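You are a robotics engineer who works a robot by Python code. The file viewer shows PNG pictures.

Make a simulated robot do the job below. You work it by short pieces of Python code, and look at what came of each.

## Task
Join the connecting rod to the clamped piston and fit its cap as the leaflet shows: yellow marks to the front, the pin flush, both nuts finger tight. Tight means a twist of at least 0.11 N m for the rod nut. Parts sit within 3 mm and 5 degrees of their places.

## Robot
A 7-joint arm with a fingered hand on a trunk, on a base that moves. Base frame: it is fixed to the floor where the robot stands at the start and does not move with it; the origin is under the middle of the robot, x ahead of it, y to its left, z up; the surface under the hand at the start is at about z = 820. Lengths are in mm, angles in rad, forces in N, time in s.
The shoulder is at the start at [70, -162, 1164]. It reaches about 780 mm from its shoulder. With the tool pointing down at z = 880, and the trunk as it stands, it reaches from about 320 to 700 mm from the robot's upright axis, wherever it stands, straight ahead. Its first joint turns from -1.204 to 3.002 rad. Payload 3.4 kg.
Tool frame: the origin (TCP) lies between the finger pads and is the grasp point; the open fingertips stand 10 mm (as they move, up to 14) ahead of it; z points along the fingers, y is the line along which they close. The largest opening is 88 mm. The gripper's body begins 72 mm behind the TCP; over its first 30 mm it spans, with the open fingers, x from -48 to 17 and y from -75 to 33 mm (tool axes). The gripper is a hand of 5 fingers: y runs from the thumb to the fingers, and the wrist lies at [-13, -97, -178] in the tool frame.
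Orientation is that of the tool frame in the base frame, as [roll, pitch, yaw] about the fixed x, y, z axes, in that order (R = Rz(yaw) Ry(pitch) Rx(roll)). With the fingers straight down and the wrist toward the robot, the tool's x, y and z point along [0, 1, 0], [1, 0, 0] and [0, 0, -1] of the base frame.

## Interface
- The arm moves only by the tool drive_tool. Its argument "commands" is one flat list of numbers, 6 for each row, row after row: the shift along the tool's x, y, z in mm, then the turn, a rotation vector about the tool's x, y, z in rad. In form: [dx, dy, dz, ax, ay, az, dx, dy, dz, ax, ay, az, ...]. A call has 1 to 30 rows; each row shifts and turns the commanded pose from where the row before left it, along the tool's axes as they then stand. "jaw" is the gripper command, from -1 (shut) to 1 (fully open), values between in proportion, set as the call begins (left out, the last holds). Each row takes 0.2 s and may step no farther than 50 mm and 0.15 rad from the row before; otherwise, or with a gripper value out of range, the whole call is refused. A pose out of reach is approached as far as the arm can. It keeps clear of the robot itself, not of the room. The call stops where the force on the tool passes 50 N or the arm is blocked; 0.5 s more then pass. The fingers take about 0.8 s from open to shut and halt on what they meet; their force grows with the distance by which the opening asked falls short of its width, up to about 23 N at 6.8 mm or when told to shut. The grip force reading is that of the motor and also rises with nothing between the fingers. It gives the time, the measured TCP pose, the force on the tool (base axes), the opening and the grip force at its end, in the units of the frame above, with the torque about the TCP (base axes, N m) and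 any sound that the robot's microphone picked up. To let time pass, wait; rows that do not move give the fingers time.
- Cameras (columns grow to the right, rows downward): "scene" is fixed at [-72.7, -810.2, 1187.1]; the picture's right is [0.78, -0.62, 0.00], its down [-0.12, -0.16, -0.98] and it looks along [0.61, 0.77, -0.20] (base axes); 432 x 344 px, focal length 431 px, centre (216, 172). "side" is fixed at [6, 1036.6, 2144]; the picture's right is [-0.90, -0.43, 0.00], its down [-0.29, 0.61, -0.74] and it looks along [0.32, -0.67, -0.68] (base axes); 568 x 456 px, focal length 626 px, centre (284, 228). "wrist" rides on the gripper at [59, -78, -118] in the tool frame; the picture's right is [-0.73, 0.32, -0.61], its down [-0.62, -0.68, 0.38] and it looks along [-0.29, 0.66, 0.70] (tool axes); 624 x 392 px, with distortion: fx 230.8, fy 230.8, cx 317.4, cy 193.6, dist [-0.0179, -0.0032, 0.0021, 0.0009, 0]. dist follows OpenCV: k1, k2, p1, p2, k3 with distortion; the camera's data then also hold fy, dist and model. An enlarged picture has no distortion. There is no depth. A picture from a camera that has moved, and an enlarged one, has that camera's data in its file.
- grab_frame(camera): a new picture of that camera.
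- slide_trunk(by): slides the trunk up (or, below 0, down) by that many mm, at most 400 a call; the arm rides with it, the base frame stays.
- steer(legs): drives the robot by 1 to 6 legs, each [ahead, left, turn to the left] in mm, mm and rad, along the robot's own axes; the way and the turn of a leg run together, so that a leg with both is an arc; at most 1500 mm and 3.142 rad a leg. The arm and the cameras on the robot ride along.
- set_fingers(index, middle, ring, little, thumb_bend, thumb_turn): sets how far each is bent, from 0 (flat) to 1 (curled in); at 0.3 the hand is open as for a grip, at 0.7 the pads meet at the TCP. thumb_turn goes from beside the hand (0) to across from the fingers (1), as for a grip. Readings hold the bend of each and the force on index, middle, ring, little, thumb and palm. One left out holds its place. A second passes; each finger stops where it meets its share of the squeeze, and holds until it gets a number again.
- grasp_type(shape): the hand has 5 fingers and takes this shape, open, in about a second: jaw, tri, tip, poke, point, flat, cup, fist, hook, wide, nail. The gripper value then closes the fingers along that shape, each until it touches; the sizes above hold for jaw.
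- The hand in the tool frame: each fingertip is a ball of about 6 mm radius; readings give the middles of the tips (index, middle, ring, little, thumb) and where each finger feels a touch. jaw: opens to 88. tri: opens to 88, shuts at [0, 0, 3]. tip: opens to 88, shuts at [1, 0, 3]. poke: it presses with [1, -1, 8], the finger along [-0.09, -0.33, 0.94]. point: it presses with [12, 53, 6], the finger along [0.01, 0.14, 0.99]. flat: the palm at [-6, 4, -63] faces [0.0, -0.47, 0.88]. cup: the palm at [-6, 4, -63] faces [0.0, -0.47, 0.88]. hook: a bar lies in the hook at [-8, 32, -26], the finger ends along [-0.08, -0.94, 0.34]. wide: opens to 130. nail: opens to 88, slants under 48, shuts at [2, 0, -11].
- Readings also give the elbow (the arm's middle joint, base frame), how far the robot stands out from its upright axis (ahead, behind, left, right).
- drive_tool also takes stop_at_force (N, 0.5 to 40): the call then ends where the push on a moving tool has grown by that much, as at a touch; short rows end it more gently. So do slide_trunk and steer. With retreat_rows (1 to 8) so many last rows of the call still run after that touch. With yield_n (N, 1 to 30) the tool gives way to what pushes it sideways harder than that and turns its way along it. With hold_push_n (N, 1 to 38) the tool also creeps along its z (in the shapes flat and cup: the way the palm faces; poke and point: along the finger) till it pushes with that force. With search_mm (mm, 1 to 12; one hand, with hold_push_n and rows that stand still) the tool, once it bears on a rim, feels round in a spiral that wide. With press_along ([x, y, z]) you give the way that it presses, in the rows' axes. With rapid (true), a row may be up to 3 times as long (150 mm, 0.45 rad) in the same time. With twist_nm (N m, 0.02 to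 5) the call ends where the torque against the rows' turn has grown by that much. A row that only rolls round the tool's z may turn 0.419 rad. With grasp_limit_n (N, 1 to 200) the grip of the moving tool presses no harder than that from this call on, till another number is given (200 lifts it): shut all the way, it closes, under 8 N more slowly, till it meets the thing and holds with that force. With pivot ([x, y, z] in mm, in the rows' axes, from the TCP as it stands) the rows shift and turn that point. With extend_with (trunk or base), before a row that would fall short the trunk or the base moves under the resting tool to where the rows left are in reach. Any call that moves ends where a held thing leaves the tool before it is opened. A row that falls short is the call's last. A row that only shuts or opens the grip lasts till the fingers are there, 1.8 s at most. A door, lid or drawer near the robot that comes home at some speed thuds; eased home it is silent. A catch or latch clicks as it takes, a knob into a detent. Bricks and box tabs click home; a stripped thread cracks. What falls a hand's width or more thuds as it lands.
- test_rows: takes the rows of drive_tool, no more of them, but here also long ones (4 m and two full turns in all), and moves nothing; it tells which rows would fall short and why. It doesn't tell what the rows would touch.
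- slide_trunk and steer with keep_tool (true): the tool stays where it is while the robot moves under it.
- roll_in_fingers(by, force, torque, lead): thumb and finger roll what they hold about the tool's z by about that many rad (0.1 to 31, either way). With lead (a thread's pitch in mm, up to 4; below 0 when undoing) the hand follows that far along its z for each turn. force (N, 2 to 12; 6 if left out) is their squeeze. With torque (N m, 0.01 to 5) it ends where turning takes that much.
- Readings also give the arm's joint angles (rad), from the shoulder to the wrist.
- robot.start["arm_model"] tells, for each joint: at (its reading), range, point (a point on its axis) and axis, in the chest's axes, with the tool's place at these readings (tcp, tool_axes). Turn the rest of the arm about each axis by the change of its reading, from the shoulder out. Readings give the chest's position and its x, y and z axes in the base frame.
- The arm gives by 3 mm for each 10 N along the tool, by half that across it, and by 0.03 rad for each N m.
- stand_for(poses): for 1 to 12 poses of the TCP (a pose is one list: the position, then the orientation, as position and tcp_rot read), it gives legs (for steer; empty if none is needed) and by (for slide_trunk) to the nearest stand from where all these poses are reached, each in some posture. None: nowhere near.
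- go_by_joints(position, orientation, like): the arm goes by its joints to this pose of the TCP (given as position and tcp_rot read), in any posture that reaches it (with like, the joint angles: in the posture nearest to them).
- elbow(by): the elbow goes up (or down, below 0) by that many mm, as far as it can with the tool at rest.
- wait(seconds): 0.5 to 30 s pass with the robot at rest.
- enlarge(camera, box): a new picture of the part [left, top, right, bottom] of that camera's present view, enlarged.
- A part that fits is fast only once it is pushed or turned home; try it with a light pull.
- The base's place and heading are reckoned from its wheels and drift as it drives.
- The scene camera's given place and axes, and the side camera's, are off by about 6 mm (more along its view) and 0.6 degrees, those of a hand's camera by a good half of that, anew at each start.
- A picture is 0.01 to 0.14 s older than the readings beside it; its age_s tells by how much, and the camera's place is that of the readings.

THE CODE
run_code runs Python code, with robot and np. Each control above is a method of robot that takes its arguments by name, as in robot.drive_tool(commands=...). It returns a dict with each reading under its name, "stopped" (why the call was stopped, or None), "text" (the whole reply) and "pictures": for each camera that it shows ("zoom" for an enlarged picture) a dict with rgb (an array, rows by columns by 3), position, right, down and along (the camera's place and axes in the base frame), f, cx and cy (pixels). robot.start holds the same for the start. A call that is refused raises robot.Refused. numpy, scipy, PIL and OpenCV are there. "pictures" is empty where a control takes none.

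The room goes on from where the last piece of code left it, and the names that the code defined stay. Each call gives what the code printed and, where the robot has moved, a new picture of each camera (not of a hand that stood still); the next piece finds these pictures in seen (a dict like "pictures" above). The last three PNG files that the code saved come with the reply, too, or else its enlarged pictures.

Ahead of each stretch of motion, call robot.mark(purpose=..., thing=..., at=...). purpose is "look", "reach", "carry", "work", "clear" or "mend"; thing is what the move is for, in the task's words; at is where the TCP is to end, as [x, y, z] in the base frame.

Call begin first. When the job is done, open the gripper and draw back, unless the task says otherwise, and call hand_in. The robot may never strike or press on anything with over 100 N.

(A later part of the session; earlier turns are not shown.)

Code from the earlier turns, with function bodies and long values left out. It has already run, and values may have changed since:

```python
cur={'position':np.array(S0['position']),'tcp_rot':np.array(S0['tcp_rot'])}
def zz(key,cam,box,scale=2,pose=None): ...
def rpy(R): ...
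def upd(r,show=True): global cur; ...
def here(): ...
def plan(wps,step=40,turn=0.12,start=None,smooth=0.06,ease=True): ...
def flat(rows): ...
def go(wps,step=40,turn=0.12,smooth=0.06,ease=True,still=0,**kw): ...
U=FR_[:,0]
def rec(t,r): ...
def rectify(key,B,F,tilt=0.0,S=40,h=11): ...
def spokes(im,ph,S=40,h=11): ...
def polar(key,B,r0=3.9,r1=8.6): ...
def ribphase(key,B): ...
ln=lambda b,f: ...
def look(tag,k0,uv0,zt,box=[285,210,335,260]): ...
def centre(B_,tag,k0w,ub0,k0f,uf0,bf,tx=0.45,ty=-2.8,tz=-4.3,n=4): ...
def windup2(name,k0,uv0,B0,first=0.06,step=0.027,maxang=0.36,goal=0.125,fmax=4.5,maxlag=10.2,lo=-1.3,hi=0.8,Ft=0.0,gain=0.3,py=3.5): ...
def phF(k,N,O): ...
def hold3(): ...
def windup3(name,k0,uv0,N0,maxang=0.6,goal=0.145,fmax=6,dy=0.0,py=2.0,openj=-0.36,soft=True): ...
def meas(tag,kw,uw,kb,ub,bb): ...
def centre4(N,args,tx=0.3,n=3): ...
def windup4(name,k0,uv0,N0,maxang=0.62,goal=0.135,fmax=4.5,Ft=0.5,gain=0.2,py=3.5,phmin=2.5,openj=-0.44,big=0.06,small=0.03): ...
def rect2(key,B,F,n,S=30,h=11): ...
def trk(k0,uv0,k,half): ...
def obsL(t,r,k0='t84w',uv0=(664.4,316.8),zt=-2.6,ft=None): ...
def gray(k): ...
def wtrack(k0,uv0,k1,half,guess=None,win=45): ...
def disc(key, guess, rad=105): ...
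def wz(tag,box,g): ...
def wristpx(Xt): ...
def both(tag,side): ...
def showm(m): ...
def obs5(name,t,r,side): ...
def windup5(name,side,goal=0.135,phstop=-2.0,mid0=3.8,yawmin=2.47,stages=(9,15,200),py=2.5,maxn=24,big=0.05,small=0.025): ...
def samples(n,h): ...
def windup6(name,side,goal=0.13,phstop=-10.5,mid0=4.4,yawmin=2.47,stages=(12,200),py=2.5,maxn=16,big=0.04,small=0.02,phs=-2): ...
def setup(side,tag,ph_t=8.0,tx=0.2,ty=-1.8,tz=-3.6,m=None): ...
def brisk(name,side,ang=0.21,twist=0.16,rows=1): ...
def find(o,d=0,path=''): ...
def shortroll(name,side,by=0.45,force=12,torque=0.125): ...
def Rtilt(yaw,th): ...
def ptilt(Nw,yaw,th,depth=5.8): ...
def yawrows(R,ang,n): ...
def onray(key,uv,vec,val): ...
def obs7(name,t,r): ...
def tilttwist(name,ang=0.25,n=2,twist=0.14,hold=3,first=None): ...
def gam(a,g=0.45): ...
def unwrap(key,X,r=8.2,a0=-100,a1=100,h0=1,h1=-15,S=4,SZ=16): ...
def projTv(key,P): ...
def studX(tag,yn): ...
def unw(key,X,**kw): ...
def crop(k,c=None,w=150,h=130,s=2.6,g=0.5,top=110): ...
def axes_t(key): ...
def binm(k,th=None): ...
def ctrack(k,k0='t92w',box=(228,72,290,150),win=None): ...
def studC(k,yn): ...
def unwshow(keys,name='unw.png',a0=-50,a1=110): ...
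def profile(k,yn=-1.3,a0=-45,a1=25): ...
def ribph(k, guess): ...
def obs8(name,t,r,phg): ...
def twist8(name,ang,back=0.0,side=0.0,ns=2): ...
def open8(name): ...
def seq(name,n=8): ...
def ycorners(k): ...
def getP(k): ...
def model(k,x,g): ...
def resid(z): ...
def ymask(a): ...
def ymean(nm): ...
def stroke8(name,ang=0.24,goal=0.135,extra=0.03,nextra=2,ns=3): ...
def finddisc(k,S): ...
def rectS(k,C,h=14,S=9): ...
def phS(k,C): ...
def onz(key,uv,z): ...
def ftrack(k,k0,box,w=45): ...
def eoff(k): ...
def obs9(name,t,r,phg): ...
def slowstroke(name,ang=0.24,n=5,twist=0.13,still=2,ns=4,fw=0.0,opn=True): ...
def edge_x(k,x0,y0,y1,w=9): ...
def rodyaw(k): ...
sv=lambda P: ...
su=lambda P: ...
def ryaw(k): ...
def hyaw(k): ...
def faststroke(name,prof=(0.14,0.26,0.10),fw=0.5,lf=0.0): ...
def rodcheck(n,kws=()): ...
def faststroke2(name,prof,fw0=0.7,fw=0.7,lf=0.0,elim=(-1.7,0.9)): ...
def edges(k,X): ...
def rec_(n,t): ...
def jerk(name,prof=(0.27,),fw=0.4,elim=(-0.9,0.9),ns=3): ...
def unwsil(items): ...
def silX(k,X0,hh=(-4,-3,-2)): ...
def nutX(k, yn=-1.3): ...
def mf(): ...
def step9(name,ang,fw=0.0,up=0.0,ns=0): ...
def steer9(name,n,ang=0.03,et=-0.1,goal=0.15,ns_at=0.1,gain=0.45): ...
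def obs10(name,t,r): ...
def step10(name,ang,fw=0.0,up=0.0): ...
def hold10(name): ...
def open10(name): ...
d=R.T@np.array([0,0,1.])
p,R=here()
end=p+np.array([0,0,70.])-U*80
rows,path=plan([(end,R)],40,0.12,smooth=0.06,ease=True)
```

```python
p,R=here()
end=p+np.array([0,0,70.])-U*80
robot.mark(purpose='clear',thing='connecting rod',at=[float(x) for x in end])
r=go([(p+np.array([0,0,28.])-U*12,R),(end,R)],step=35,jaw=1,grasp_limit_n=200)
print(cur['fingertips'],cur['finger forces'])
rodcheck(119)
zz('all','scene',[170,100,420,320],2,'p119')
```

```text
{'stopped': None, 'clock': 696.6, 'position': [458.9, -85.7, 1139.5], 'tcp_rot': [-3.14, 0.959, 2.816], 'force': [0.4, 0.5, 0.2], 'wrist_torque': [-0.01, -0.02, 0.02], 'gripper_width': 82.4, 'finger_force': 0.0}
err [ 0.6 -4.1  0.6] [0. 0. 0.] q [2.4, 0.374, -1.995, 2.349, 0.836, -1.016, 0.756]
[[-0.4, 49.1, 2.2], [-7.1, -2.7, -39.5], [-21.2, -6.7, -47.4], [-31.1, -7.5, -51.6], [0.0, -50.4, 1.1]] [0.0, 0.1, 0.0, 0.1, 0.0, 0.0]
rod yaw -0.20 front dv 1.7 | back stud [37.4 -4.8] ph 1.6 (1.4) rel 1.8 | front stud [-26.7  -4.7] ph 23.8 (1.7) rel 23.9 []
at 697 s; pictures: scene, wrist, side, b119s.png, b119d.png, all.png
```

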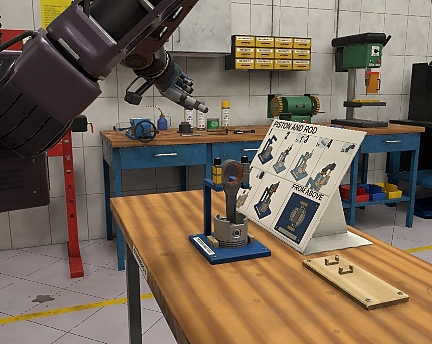

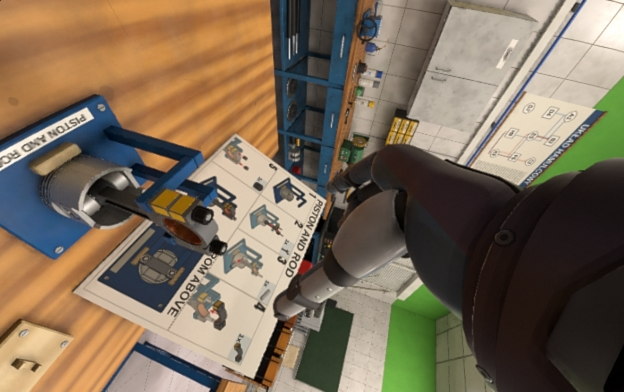

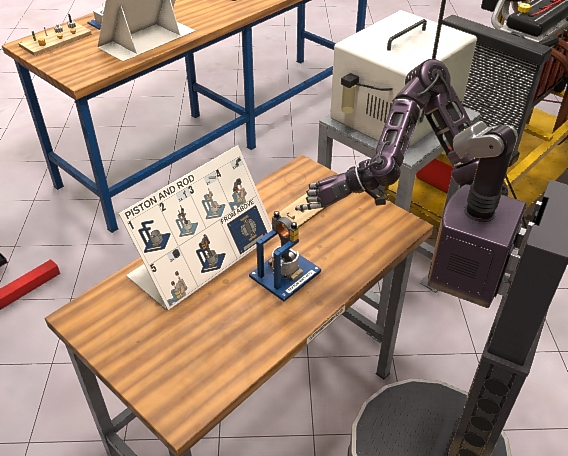

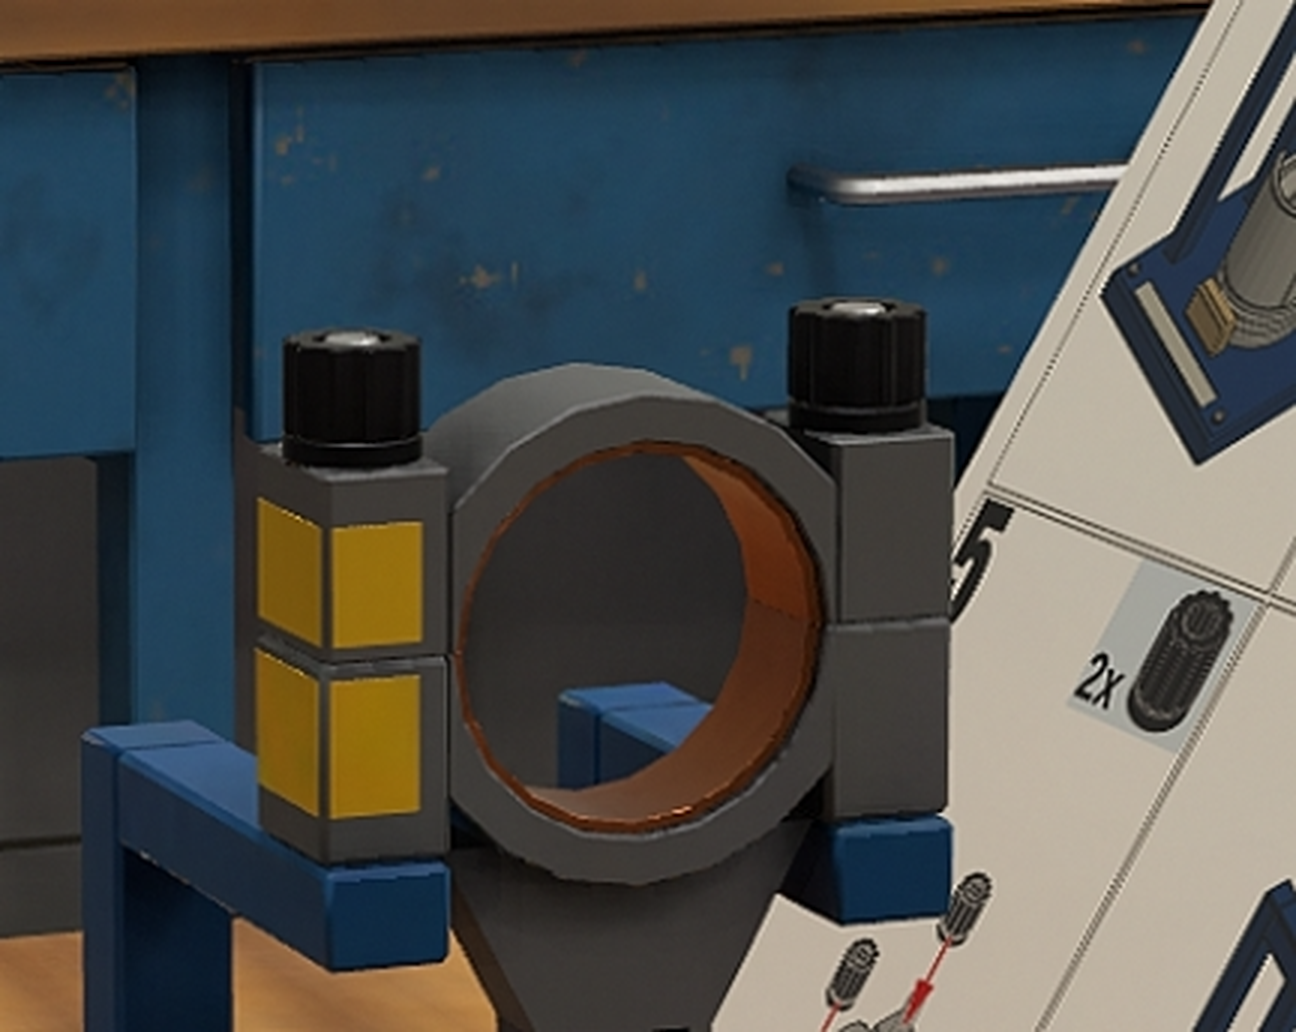

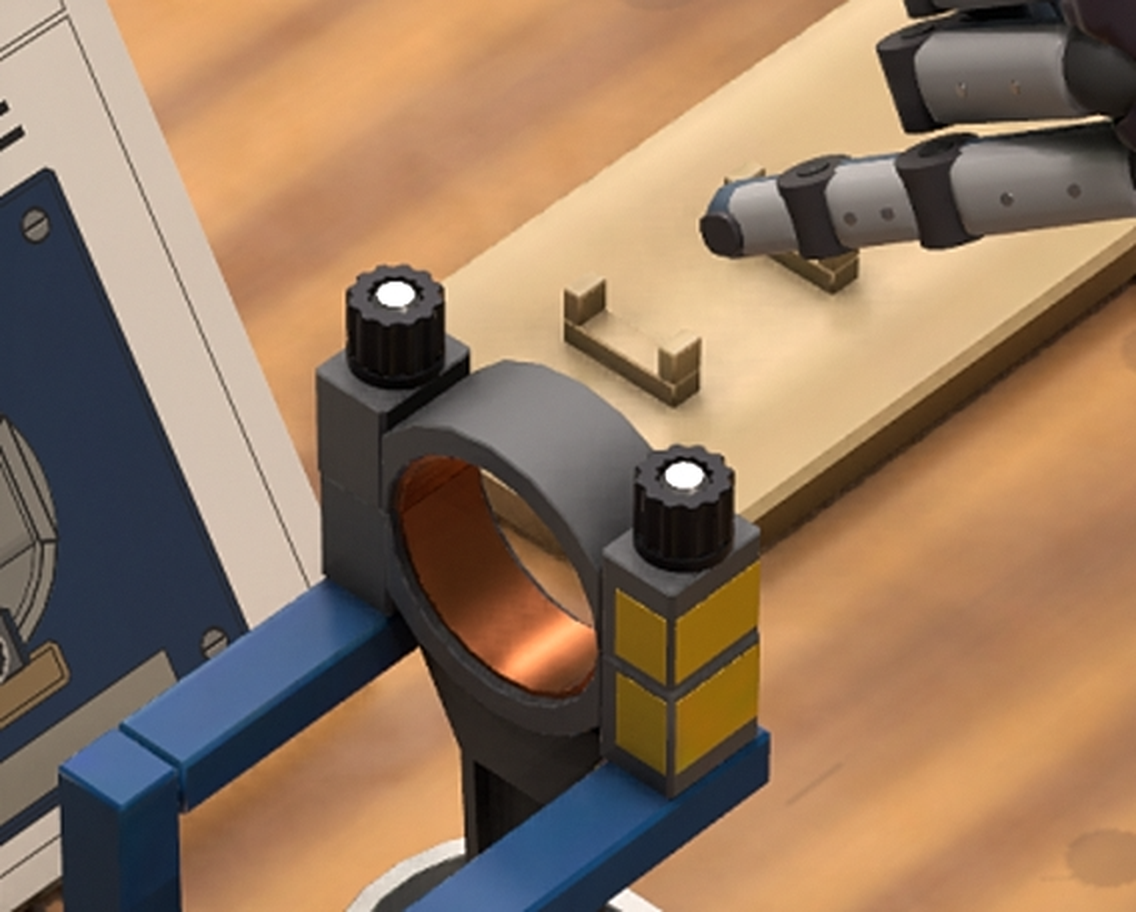

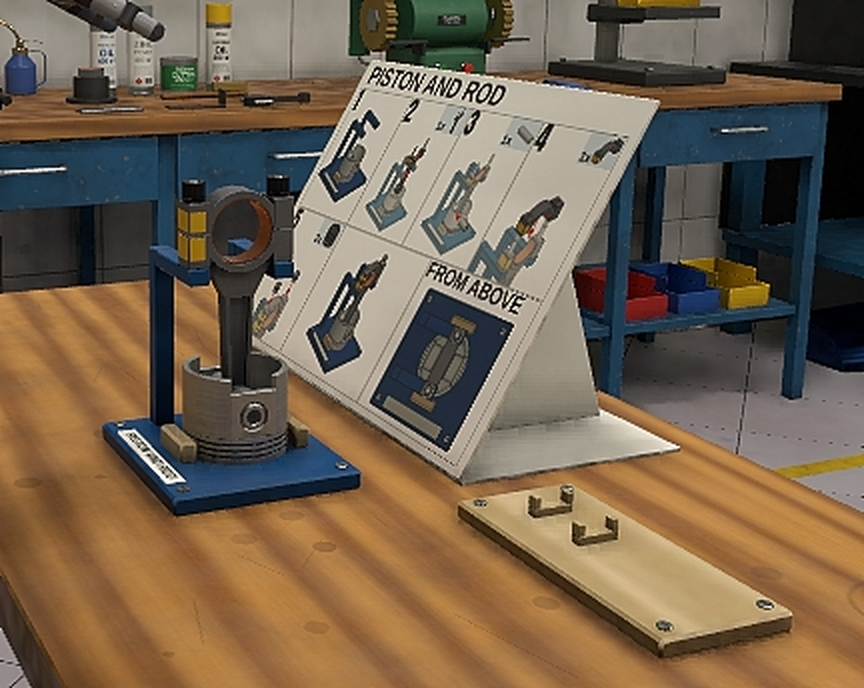

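Request:
hand_in()

```text
Handed in.
```

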